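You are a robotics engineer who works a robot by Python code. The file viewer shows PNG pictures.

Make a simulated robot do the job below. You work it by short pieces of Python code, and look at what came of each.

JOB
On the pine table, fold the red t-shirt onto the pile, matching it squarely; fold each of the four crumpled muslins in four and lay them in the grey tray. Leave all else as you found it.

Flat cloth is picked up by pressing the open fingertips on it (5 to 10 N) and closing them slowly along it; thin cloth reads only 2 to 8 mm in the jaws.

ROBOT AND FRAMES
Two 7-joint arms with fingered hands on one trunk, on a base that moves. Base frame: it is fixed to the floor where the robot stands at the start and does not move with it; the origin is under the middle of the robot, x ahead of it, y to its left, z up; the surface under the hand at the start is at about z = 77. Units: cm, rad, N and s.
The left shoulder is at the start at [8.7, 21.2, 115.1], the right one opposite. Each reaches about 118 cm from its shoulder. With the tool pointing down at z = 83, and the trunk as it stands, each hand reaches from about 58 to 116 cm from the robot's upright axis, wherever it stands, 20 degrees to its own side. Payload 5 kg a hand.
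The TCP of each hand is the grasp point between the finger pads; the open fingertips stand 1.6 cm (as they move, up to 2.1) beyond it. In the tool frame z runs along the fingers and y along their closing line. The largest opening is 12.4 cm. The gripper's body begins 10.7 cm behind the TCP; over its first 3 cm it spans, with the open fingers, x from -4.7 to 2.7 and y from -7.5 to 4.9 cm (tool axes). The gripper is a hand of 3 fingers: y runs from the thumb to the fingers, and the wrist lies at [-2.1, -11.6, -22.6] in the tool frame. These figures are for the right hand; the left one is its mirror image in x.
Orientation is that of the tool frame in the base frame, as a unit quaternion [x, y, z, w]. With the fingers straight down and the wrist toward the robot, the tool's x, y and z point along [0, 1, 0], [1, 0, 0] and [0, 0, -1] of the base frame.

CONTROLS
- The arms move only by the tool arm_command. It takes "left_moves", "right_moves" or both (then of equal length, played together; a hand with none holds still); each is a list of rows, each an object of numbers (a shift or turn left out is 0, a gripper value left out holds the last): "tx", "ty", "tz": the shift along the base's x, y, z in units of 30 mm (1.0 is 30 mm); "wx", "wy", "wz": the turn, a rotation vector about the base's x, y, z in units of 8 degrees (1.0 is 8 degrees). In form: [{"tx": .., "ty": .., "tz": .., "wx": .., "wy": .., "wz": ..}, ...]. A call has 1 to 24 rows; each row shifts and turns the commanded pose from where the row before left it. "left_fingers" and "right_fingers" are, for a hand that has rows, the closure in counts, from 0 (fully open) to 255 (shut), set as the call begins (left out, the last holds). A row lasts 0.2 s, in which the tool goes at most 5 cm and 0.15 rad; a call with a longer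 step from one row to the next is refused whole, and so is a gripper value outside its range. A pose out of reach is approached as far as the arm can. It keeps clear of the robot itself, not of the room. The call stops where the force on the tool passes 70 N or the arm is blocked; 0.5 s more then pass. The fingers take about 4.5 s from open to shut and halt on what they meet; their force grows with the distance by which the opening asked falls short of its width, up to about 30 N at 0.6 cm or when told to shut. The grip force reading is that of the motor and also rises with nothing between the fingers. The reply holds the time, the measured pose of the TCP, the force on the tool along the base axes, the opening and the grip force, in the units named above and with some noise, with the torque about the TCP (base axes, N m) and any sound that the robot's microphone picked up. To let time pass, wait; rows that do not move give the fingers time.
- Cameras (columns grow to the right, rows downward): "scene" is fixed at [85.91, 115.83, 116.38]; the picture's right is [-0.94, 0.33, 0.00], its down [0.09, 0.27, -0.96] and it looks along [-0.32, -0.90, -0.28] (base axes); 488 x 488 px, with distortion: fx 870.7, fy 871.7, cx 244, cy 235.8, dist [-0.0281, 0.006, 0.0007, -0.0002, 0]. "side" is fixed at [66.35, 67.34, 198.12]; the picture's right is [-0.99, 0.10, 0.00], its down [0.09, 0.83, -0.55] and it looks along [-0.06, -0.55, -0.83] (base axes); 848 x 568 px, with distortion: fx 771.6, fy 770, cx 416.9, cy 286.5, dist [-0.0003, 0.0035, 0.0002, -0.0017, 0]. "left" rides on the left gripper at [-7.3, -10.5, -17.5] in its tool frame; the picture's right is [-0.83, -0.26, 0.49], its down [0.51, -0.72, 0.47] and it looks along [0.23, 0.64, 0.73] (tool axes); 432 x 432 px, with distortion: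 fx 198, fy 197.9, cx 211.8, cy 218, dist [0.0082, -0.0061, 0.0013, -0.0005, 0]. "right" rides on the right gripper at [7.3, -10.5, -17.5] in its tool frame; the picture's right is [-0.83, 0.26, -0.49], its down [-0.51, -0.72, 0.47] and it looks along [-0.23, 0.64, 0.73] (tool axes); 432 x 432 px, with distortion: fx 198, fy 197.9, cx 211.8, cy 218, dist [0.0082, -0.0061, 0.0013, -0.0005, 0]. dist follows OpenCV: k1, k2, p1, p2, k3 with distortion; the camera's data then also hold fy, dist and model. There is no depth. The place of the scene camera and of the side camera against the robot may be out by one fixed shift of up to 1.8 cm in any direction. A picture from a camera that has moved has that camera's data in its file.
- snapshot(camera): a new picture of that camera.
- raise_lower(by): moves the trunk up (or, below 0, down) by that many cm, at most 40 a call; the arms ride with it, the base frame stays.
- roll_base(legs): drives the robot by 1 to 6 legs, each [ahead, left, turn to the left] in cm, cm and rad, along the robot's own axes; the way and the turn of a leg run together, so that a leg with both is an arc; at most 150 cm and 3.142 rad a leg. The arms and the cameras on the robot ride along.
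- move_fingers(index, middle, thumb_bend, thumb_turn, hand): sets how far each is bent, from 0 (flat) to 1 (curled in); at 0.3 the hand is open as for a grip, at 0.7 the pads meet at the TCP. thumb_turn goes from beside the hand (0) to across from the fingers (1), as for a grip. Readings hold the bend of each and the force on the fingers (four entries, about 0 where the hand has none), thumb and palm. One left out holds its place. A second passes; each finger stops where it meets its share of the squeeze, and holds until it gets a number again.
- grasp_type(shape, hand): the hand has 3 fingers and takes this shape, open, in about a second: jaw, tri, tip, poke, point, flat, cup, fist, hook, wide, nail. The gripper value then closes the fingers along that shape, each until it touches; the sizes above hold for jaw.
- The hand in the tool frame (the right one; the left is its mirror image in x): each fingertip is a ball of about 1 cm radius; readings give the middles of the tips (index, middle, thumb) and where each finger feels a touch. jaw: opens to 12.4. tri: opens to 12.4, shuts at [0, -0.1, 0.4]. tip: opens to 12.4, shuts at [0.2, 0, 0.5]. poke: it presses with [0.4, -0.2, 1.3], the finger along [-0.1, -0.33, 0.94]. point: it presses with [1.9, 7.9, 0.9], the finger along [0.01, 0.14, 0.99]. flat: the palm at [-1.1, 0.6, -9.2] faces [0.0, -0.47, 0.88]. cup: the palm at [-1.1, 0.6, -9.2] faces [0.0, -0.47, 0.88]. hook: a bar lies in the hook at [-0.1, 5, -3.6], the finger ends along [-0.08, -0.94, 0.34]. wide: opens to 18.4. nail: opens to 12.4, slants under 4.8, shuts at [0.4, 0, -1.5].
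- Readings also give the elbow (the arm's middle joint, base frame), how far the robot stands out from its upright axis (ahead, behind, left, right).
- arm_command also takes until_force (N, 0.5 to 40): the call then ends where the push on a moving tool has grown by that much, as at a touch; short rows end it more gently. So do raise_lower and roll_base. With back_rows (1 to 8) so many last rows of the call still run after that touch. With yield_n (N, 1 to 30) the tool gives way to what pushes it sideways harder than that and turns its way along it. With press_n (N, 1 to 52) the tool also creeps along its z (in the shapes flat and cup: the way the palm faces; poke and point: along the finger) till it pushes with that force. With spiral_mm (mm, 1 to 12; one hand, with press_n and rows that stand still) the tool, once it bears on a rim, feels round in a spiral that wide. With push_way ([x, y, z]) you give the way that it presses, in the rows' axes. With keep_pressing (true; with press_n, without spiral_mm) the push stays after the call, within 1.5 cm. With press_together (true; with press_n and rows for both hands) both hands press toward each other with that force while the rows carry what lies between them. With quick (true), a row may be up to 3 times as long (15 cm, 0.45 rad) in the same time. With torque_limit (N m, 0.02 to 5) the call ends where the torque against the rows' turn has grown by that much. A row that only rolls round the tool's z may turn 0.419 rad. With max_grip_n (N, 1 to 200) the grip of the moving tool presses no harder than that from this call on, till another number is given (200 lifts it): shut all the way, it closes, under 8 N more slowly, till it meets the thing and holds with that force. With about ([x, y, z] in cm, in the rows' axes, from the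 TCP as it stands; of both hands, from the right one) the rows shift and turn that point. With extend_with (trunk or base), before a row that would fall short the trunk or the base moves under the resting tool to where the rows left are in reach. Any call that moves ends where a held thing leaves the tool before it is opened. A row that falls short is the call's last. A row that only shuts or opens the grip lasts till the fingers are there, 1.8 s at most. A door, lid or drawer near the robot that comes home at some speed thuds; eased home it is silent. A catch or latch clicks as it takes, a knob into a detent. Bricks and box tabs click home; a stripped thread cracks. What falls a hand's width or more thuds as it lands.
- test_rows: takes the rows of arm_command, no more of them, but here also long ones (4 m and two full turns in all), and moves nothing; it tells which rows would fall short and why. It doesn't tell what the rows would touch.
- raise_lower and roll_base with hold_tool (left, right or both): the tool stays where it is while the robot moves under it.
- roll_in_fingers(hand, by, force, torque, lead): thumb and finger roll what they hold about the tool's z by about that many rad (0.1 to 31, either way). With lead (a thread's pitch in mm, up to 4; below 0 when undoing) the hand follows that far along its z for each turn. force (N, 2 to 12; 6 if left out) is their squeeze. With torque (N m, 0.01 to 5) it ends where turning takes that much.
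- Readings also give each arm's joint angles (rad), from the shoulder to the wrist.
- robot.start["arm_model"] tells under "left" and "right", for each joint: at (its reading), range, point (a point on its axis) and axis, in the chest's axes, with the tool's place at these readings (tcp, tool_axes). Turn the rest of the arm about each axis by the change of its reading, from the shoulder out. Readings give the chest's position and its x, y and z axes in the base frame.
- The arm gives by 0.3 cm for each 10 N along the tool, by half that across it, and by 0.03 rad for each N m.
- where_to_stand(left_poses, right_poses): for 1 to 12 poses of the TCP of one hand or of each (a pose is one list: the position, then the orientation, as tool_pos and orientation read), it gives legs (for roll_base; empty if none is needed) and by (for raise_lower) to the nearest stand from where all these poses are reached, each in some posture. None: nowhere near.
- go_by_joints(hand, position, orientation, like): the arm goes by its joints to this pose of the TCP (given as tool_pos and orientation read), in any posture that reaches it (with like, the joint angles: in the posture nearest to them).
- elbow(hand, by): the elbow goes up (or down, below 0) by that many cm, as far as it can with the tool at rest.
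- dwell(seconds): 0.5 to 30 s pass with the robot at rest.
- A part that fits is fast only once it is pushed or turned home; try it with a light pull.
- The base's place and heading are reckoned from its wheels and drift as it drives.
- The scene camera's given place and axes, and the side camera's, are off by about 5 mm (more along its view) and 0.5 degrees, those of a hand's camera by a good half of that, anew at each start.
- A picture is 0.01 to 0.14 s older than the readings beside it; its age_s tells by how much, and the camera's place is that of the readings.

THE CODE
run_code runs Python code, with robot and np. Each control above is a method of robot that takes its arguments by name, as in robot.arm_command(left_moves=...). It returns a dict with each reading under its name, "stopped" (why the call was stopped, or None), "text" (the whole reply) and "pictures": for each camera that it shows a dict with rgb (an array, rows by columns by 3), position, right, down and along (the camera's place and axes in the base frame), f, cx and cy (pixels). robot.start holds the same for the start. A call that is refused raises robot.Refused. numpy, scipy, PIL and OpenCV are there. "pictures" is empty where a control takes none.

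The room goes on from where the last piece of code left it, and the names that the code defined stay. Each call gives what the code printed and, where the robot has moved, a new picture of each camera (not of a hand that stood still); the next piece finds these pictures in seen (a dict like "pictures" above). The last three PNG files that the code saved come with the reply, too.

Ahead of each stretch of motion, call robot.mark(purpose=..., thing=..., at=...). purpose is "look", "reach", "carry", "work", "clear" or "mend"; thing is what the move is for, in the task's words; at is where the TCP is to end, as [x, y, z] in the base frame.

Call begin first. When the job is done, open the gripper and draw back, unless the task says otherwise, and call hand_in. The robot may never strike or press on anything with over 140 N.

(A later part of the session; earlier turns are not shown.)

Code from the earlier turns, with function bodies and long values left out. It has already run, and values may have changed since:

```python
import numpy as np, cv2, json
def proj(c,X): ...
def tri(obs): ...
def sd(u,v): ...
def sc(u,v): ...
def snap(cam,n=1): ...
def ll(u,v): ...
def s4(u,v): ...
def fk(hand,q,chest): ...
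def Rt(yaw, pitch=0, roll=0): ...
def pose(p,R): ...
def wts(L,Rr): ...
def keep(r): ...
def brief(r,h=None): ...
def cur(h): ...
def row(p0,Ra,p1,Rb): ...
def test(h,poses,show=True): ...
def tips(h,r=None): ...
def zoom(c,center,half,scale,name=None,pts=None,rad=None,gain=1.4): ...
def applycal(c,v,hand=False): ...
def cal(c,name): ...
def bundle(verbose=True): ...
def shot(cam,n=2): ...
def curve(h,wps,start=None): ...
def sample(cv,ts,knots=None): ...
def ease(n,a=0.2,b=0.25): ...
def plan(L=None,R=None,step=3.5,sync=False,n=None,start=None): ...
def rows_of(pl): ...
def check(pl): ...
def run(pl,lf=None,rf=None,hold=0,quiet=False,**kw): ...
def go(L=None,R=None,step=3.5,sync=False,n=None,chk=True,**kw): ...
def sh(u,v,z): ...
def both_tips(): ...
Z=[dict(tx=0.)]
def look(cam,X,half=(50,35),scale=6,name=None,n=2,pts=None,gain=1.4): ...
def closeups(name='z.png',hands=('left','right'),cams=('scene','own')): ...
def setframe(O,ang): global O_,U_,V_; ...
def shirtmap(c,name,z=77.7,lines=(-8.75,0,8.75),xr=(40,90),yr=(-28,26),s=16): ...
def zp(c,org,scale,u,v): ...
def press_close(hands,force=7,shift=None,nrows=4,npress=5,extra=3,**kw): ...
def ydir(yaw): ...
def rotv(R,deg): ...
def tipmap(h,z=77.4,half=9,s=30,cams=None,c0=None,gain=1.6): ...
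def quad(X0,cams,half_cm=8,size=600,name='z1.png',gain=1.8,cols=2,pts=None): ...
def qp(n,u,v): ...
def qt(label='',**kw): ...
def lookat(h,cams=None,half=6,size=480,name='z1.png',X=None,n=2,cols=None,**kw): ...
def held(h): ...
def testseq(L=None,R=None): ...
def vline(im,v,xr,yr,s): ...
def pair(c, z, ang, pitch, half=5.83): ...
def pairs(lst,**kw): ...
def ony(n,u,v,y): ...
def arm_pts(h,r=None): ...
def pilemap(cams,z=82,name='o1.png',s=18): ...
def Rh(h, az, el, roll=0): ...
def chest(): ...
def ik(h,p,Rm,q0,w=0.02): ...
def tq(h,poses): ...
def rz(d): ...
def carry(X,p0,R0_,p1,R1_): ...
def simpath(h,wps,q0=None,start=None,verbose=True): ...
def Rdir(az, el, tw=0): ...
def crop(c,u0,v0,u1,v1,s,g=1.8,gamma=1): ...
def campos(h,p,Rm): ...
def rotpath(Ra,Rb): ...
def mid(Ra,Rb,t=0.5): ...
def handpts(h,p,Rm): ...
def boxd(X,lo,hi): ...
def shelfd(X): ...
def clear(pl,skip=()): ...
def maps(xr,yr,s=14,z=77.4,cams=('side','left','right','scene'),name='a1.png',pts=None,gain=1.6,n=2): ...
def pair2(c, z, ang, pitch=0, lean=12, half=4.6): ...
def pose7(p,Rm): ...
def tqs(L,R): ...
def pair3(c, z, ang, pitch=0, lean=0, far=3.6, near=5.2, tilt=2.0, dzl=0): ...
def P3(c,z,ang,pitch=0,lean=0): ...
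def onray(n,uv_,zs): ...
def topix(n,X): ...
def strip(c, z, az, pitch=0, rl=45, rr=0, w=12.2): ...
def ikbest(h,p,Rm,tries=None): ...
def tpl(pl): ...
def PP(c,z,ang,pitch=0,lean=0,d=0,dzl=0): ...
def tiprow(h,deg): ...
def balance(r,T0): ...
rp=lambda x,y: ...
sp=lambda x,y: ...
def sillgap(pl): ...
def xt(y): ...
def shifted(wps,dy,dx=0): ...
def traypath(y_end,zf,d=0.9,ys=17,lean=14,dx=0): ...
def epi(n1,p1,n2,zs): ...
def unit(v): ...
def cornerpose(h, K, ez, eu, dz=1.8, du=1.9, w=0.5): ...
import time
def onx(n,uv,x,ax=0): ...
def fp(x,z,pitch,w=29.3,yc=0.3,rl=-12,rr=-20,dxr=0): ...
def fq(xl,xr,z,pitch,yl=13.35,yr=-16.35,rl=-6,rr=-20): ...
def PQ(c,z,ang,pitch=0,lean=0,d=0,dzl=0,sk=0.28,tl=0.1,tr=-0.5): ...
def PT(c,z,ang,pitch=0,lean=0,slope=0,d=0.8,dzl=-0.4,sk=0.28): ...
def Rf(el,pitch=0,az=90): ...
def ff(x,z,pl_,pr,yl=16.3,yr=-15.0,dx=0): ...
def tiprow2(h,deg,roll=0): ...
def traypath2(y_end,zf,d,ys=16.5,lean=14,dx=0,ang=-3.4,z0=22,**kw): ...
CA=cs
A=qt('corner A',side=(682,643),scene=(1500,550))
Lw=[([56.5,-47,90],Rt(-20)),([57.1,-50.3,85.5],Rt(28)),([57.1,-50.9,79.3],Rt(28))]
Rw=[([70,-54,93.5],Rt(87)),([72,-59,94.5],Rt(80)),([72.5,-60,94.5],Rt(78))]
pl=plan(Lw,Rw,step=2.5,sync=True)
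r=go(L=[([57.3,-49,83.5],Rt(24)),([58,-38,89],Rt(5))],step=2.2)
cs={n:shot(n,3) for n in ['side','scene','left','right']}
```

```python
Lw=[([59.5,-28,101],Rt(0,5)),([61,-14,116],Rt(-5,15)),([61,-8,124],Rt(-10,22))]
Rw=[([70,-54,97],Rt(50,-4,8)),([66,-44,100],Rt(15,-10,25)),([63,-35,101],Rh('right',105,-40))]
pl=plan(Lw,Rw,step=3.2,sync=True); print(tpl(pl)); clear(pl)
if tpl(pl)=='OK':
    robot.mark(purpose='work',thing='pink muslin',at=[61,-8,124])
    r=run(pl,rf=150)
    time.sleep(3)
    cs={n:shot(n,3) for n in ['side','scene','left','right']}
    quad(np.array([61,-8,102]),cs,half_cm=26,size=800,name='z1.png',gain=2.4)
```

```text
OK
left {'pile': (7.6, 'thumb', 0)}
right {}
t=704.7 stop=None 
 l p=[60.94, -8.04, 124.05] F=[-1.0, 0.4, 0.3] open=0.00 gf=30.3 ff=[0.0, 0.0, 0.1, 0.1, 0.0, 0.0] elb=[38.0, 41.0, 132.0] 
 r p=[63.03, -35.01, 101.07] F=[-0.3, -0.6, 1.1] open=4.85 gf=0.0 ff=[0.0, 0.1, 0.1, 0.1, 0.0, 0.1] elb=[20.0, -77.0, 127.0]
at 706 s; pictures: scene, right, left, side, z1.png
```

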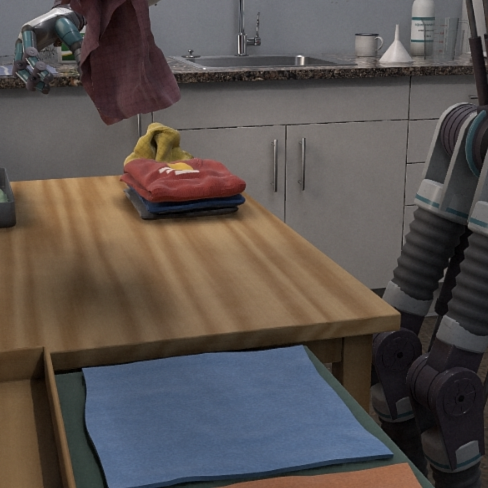

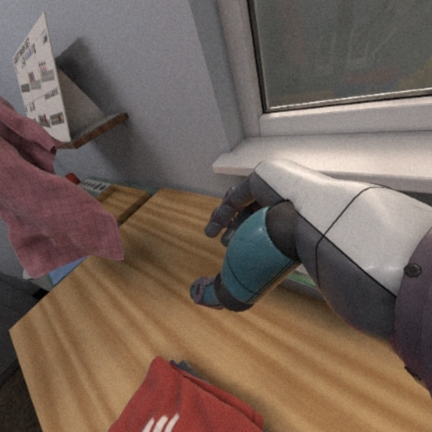

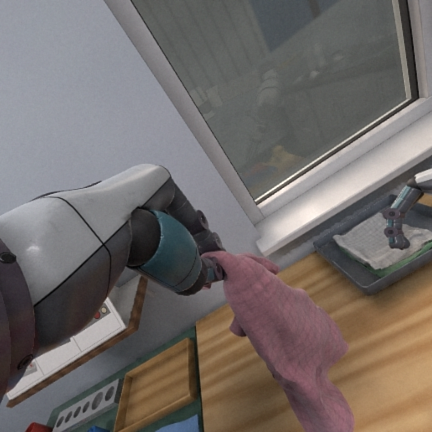

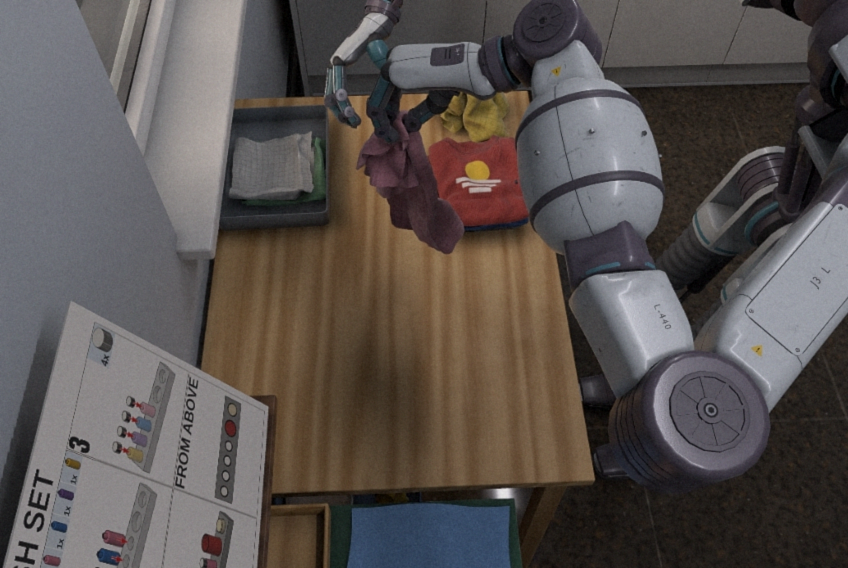

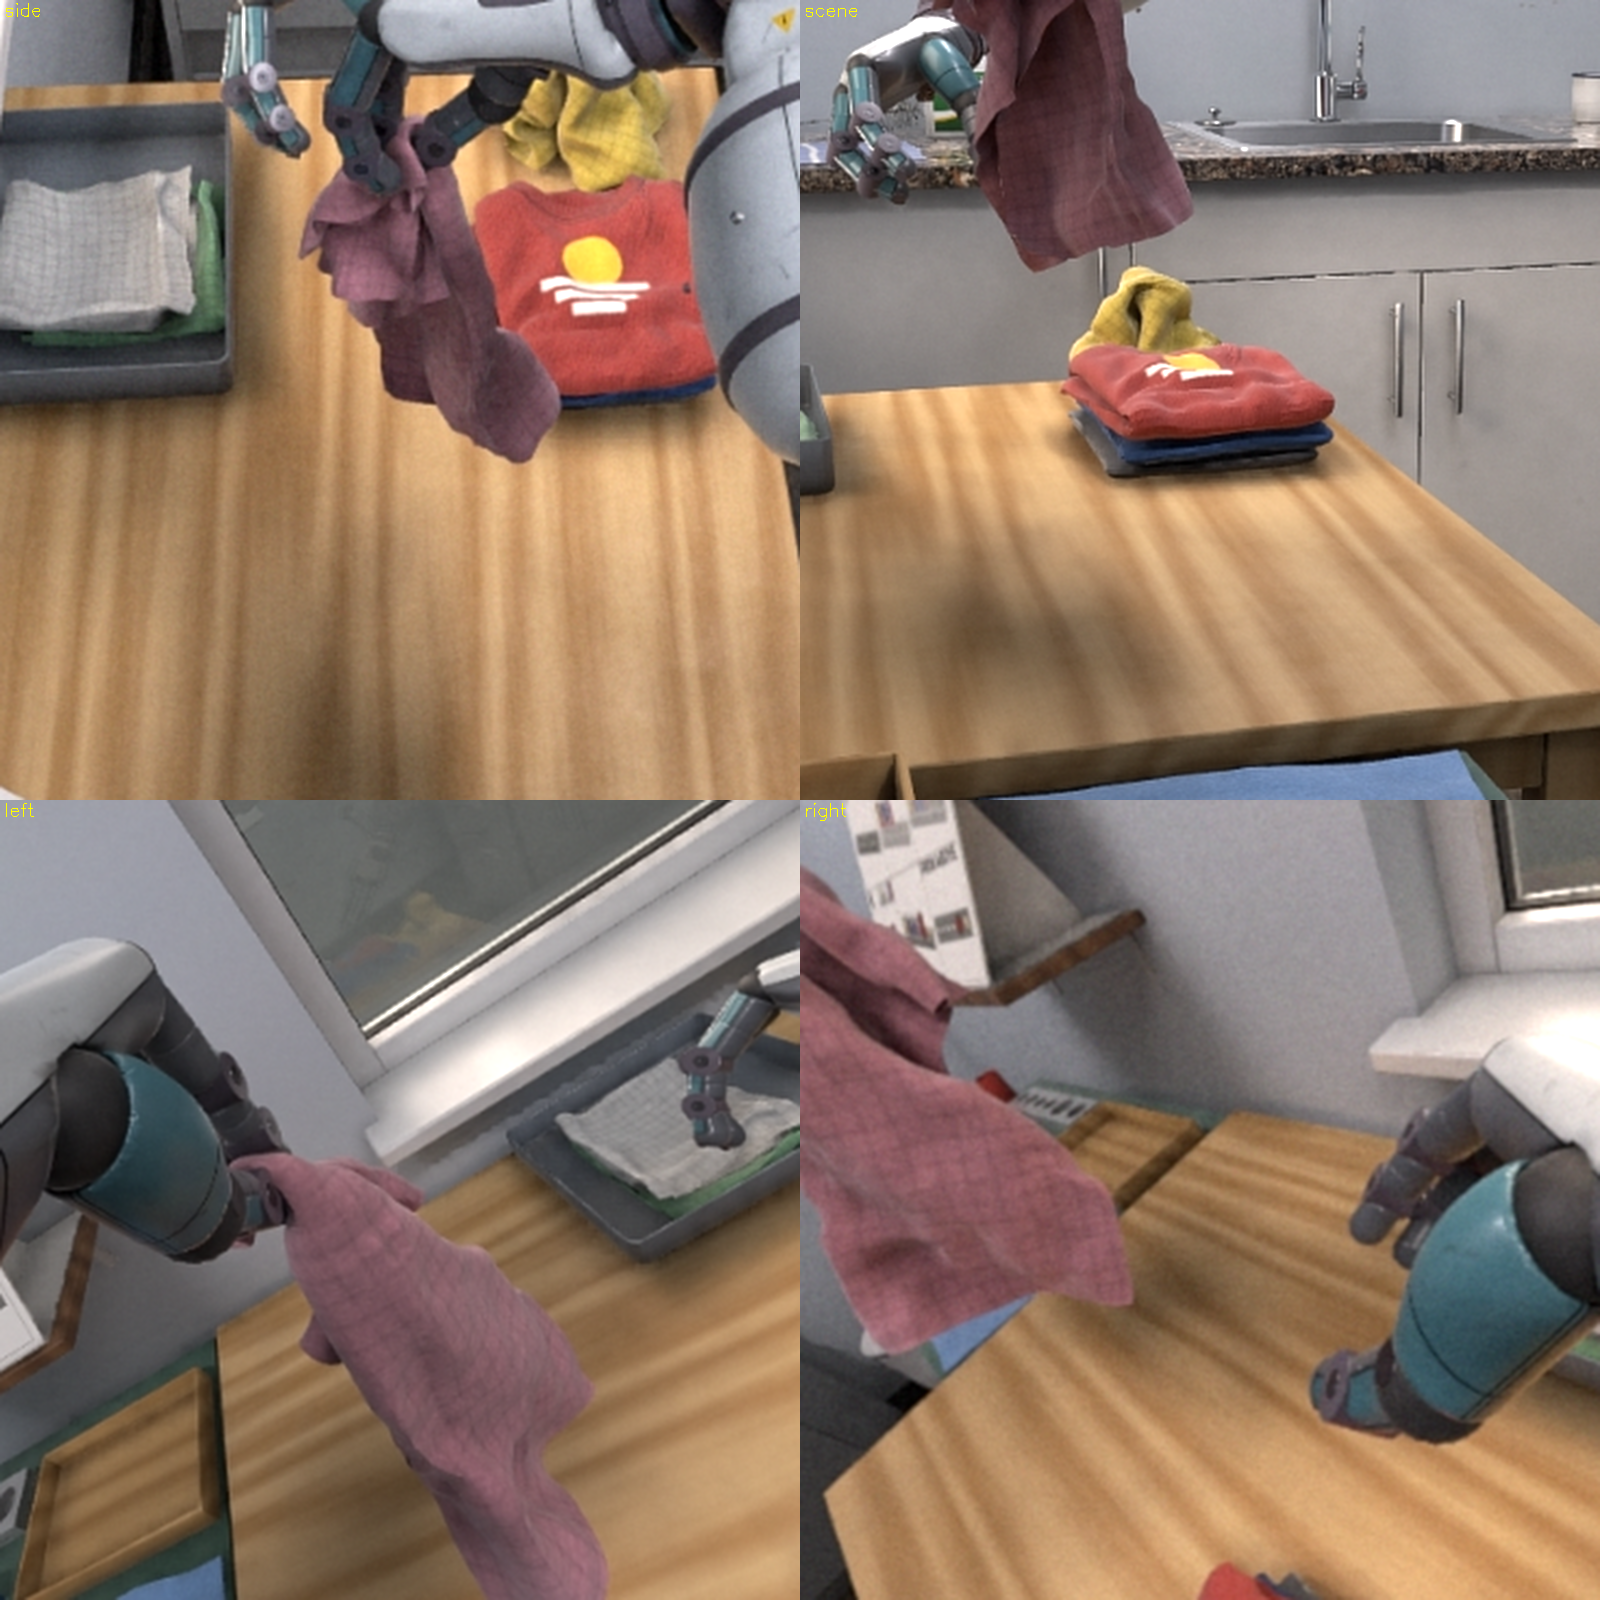

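```python
time.sleep(2)
cs={n:shot(n,6) for n in ['side','scene','left','right']}
quad(np.array([58,-8,108]),cs,half_cm=16,size=850,name='z1.png',gain=3.2)
```

```text
at 706 s; pictures: z1.png
```

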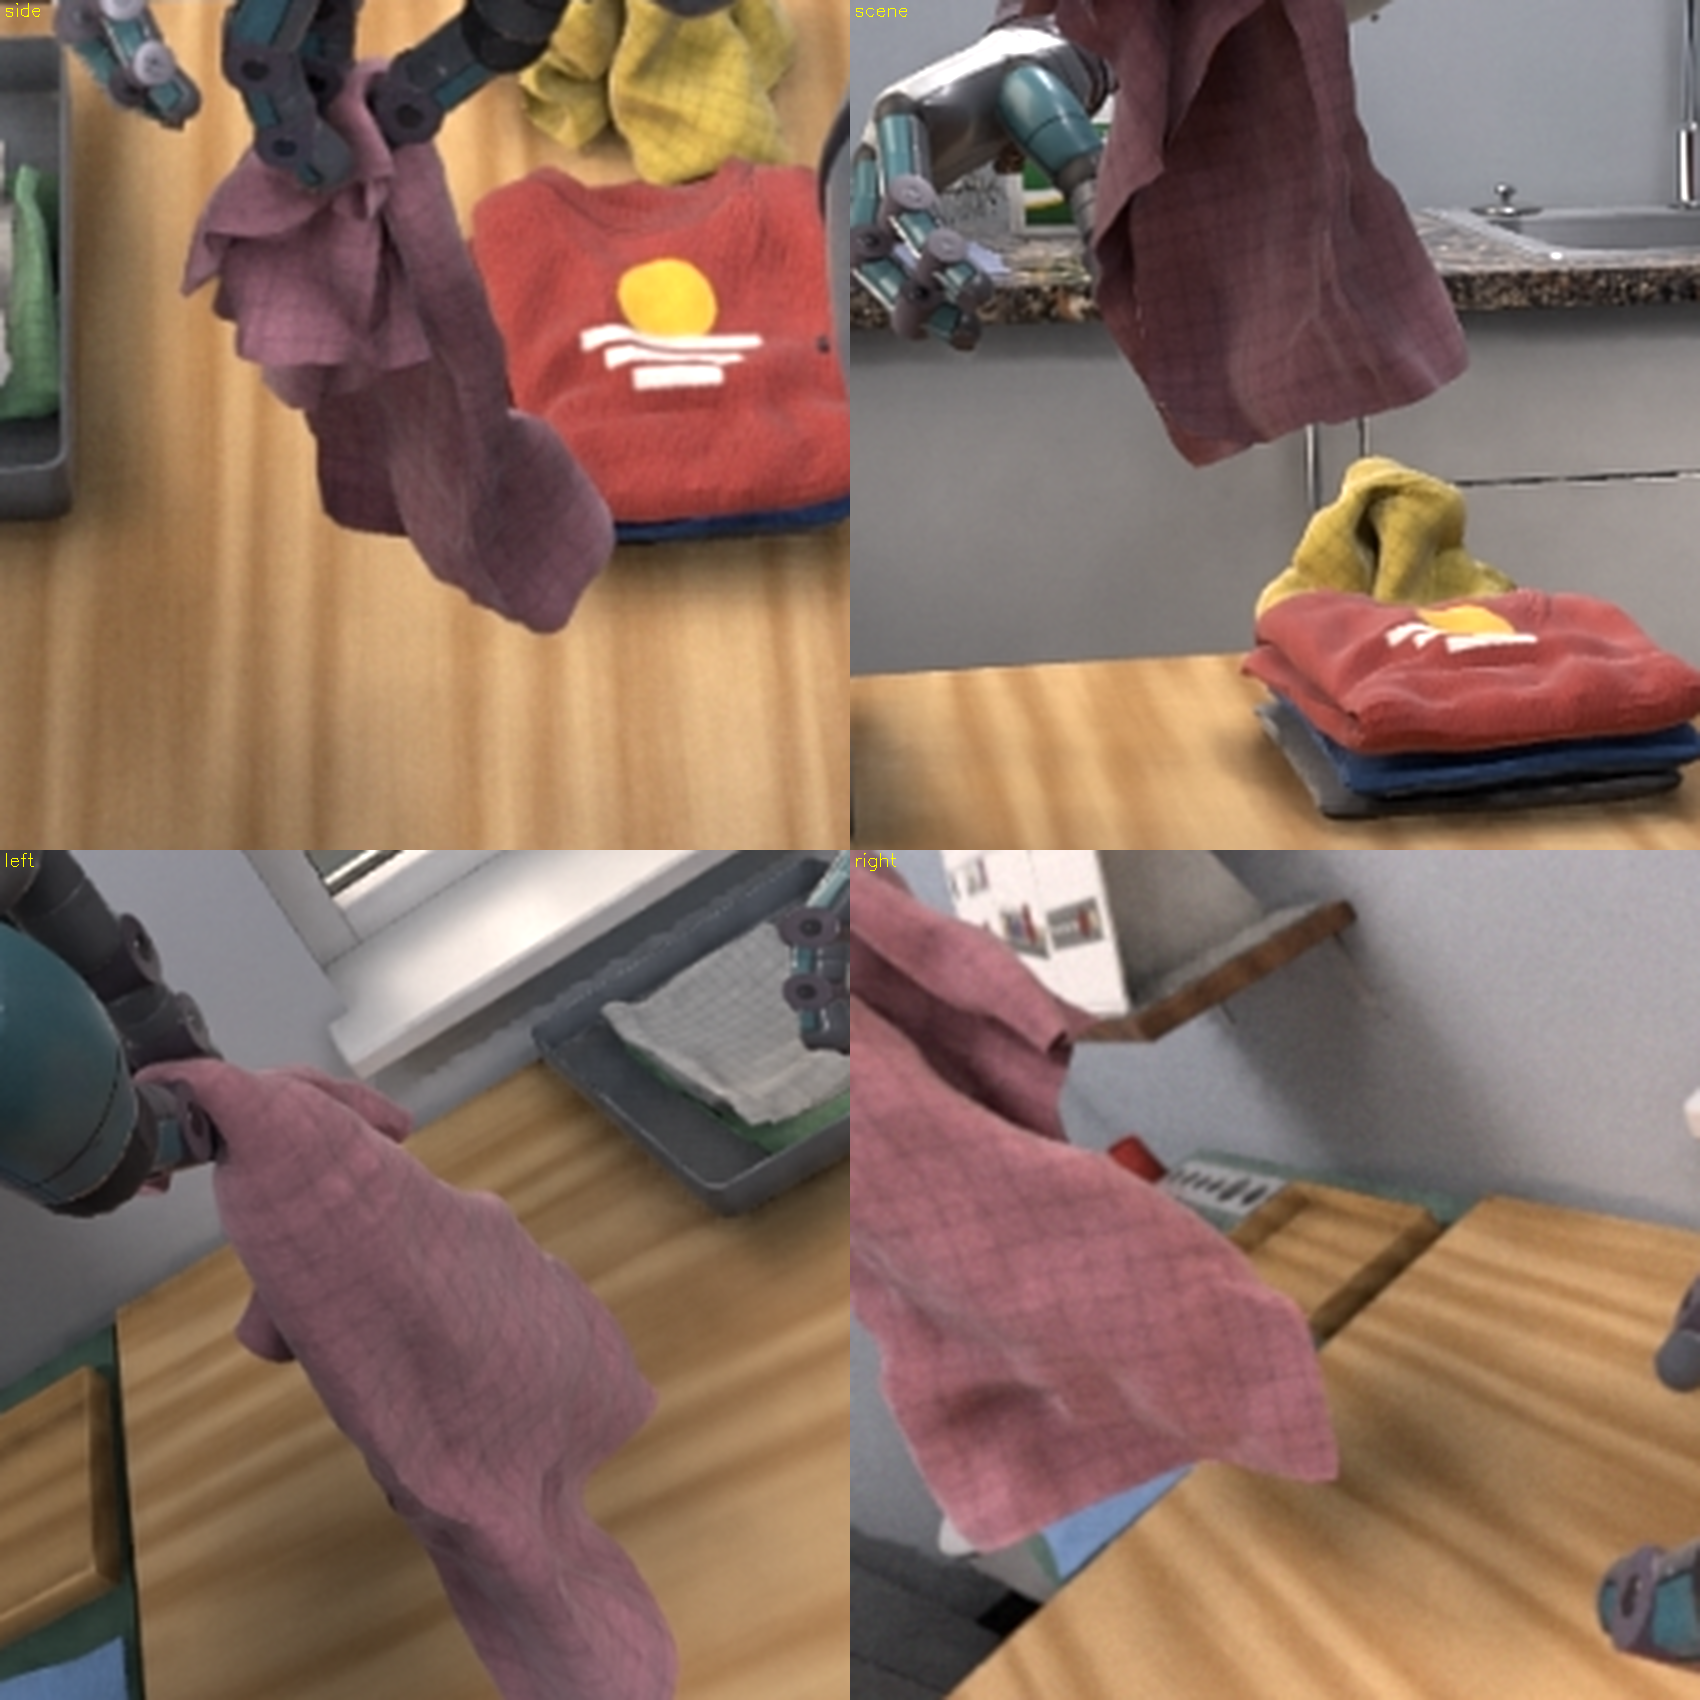

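```python
K1=qt('low tip',scene=(1198,465),right=(1335,1480),side=(335,520))
K2=qt('side tip',scene=(1468,362),right=(985,1550),side=(550,630))
K3=qt('kink',scene=(1098,290),right=(1290,1297))
pL=cur('left')[0]
for K in (K1,K2,K3): print(np.linalg.norm(K-pL))
quad((K1+K2)/2+[0,0,4],cs,half_cm=9,size=850,name='z1.png',gain=4.5)
```

```text
low tip [ 60.48 -14.52  95.05] [0.63 0.65 0.85]
side tip [51.83 -5.17 99.45] [1.1  1.49 1.8 ]
kink [ 63.8  -15.16 102.64] [0. 0.]
29.718714642460565
26.389183390169535
22.743396843919335
at 706 s; pictures: z1.png
```

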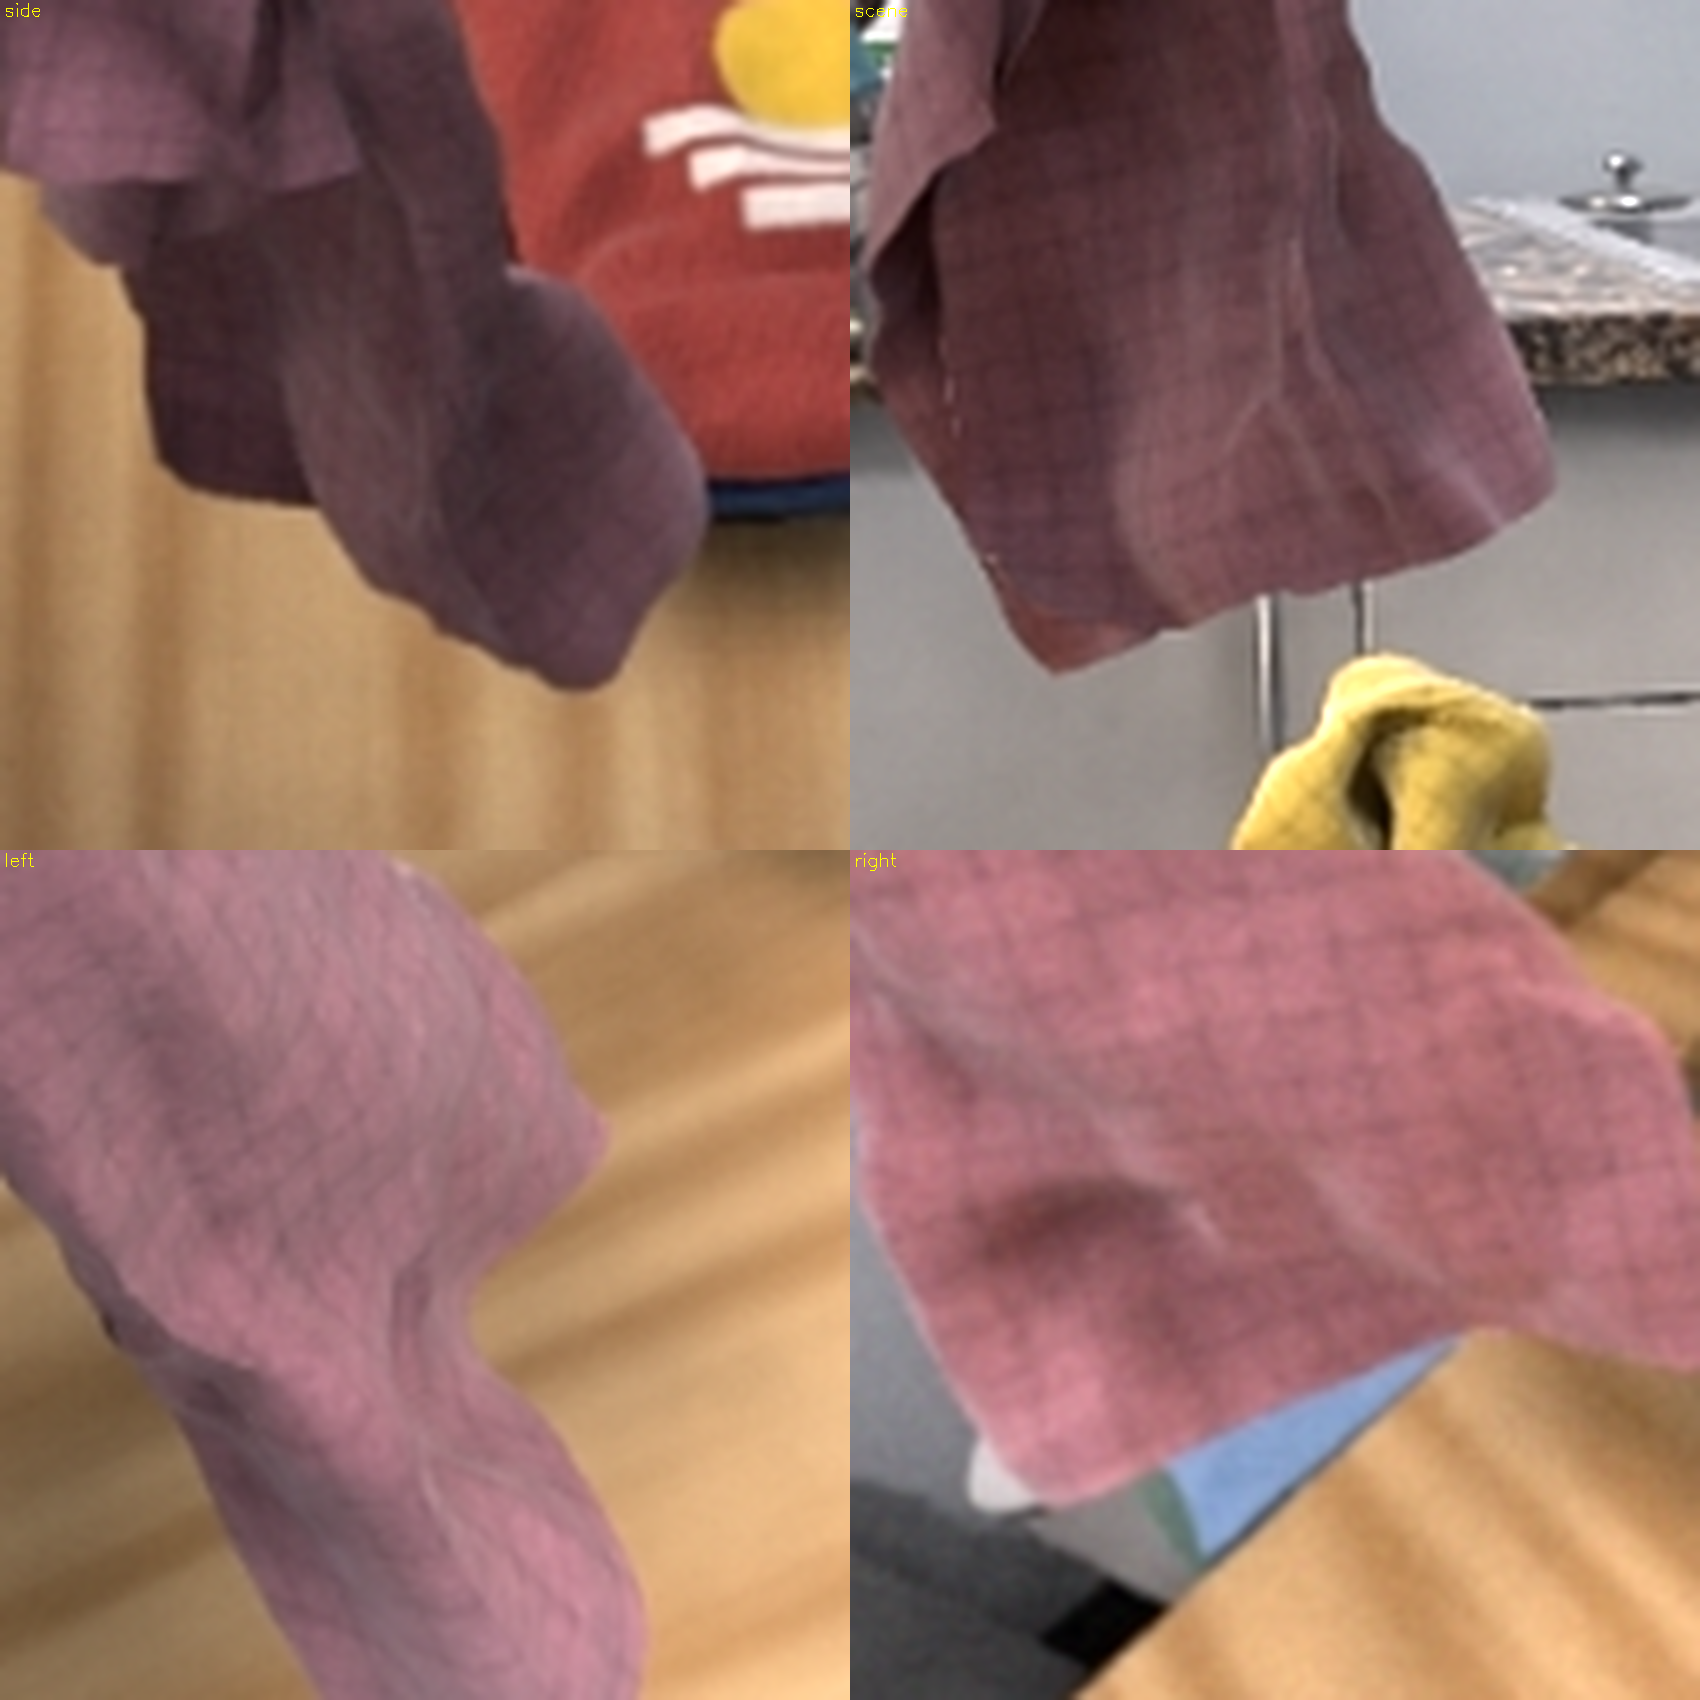

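```python
quad(K1+[-0.5,1,3],cs,half_cm=7,size=850,name='z1.png',gain=4.5,pts=[K1,K3])
```

```text
at 706 s; pictures: z1.png
```

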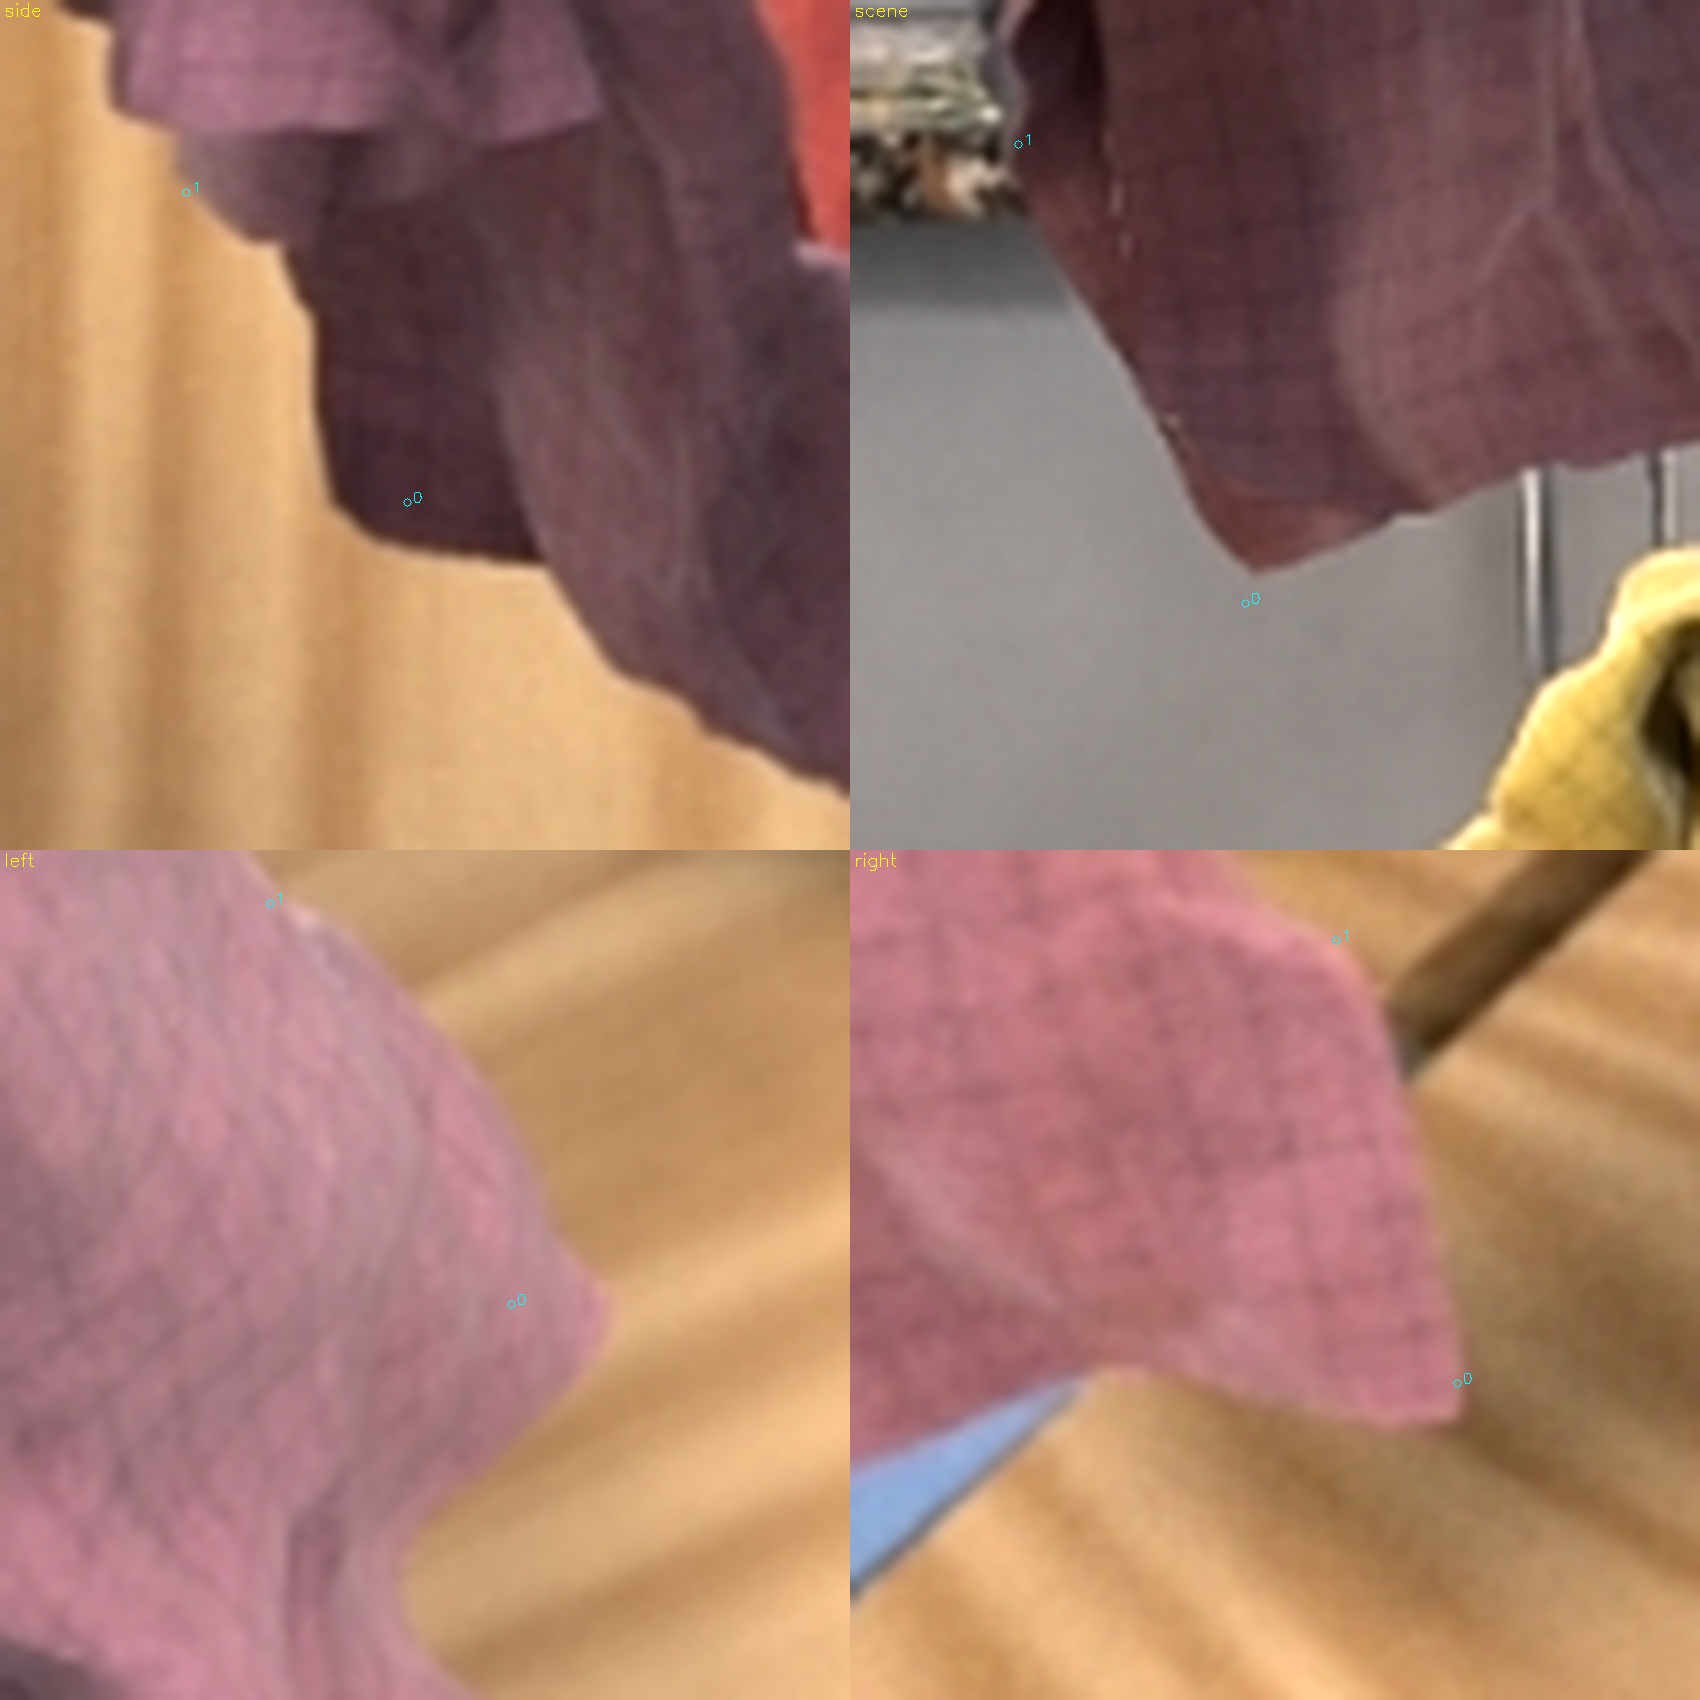

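```python
K1=qt('K1',scene=(1257,572),right=(1460,1418),left=(610,1320))
qt('K1 sr',scene=(1257,572),right=(1460,1418))
K4=qt('K4',scene=(1205,485),side=(345,522))
qt('front edge',scene=(1122,240),side=(315,330))
qt('front bottom',scene=(1430,512),side=(548,568))
qt('back bottom notch',right=(1120,1368),left=(402,1580))
qt('K3',scene=(1015,170),right=(1345,960),left=(400,990))
epi('right',(1290,1400),'scene',[95,95.5,96,96.5,97,98])
epi('right',(1430,1230),'scene',[96,97,98,99,100])
```

```text
K1 [ 59.83 -15.66  95.3 ] [0.22 0.11 0.32]
K1 sr [ 59.97 -15.69  95.37] [0.06 0.06]
K4 [ 61.56 -12.38  97.35] [0.08 0.08]
front edge [ 62.21 -13.4  101.18] [0.28 0.28]
front bottom [ 58.21 -11.4   96.91] [0.21 0.21]
back bottom notch [ 57.6  -10.43  97.3 ] [0.23 0.23]
K3 [ 63.13 -15.93 102.1 ] [0.62 0.66 1.13]
at 706 s; pictures: none, as the robot has not moved
```

```python
pL,RL=cur('left')
pL1=np.array([61,-8,131.]); RL1=rz(-14)@RL
ez=unit([-2.3,5.3,2.0]); eu=unit([3.4,0,6.9])
K1n=carry(K1,pL,RL,pL1,RL1); ezn=rz(-14)@ez; eun=rz(-14)@eu
pg,Rg=cornerpose('right',K1n,ezn,eun,dz=1.5,du=1.9)
print(K1n,pg,Rg[:,2],Rg[:,0])
pre=pg-7*Rg[:,2]
Rw=[([61.5,-30,102],Rh('right',102,-12,8)),(pre,Rg)]
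Lw=[(pL1,RL1)]
pl=plan(Lw,Rw,step=2.5); print(tpl(pl)); clear(pl)
print(tqs([Lw[0]]*3,Rw+[(pg,Rg)]))
```

```text
[ 58.0795269  -15.12512013 102.25      ] [ 58.64264501 -14.02620569 104.33213473] [-0.18379909  0.94472047  0.27151635] [ 0.44148249 -0.16745593  0.88150537]
OK
left {}
right {'pile': (6.0, 'wrist', 10)}
OK
at 706 s; pictures: scene, side
```

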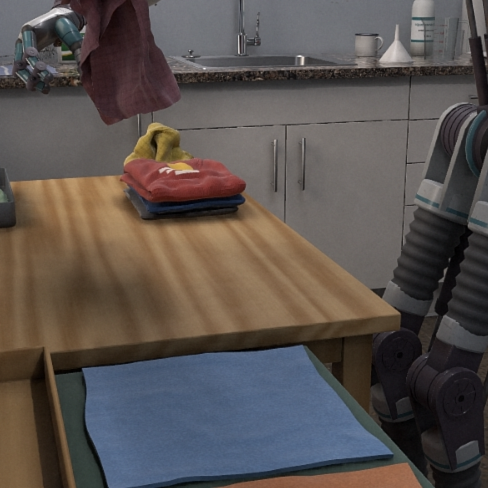

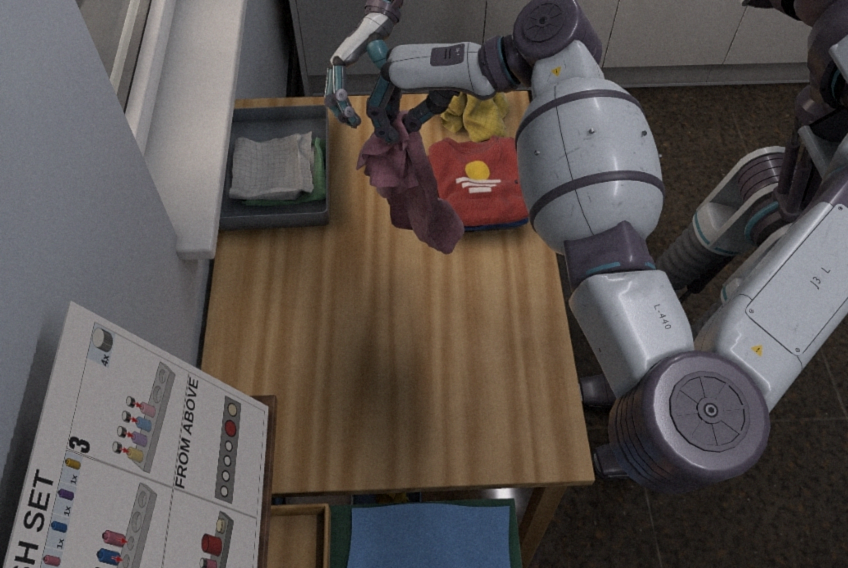

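```python
robot.mark(purpose='reach',thing='pink muslin',at=[float(v) for v in pg])
r=run(pl,rf=200)
time.sleep(3)
cs={n:shot(n,4) for n in ['side','scene','left','right']}
quad(K1n+[-0.5,0,2],cs,half_cm=8,size=850,name='z1.png',gain=4.0,pts=[K1n])
```

```text
t=708.6 stop=None 
 l p=[61.02, -8.02, 130.94] F=[-1.4, 0.8, 0.3] open=0.00 gf=30.5 ff=[0.1, 0.1, 0.1, 0.0, 0.0, 0.1] elb=[36.0, 43.0, 135.0] 
 r p=[59.88, -20.6, 102.4] F=[1.1, -1.4, 1.9] open=2.64 gf=0.0 ff=[0.1, 0.1, 0.0, 0.1, 0.1, 0.0] elb=[16.0, -68.0, 107.0]
at 709 s; pictures: scene, right, left, side, z1.png
```

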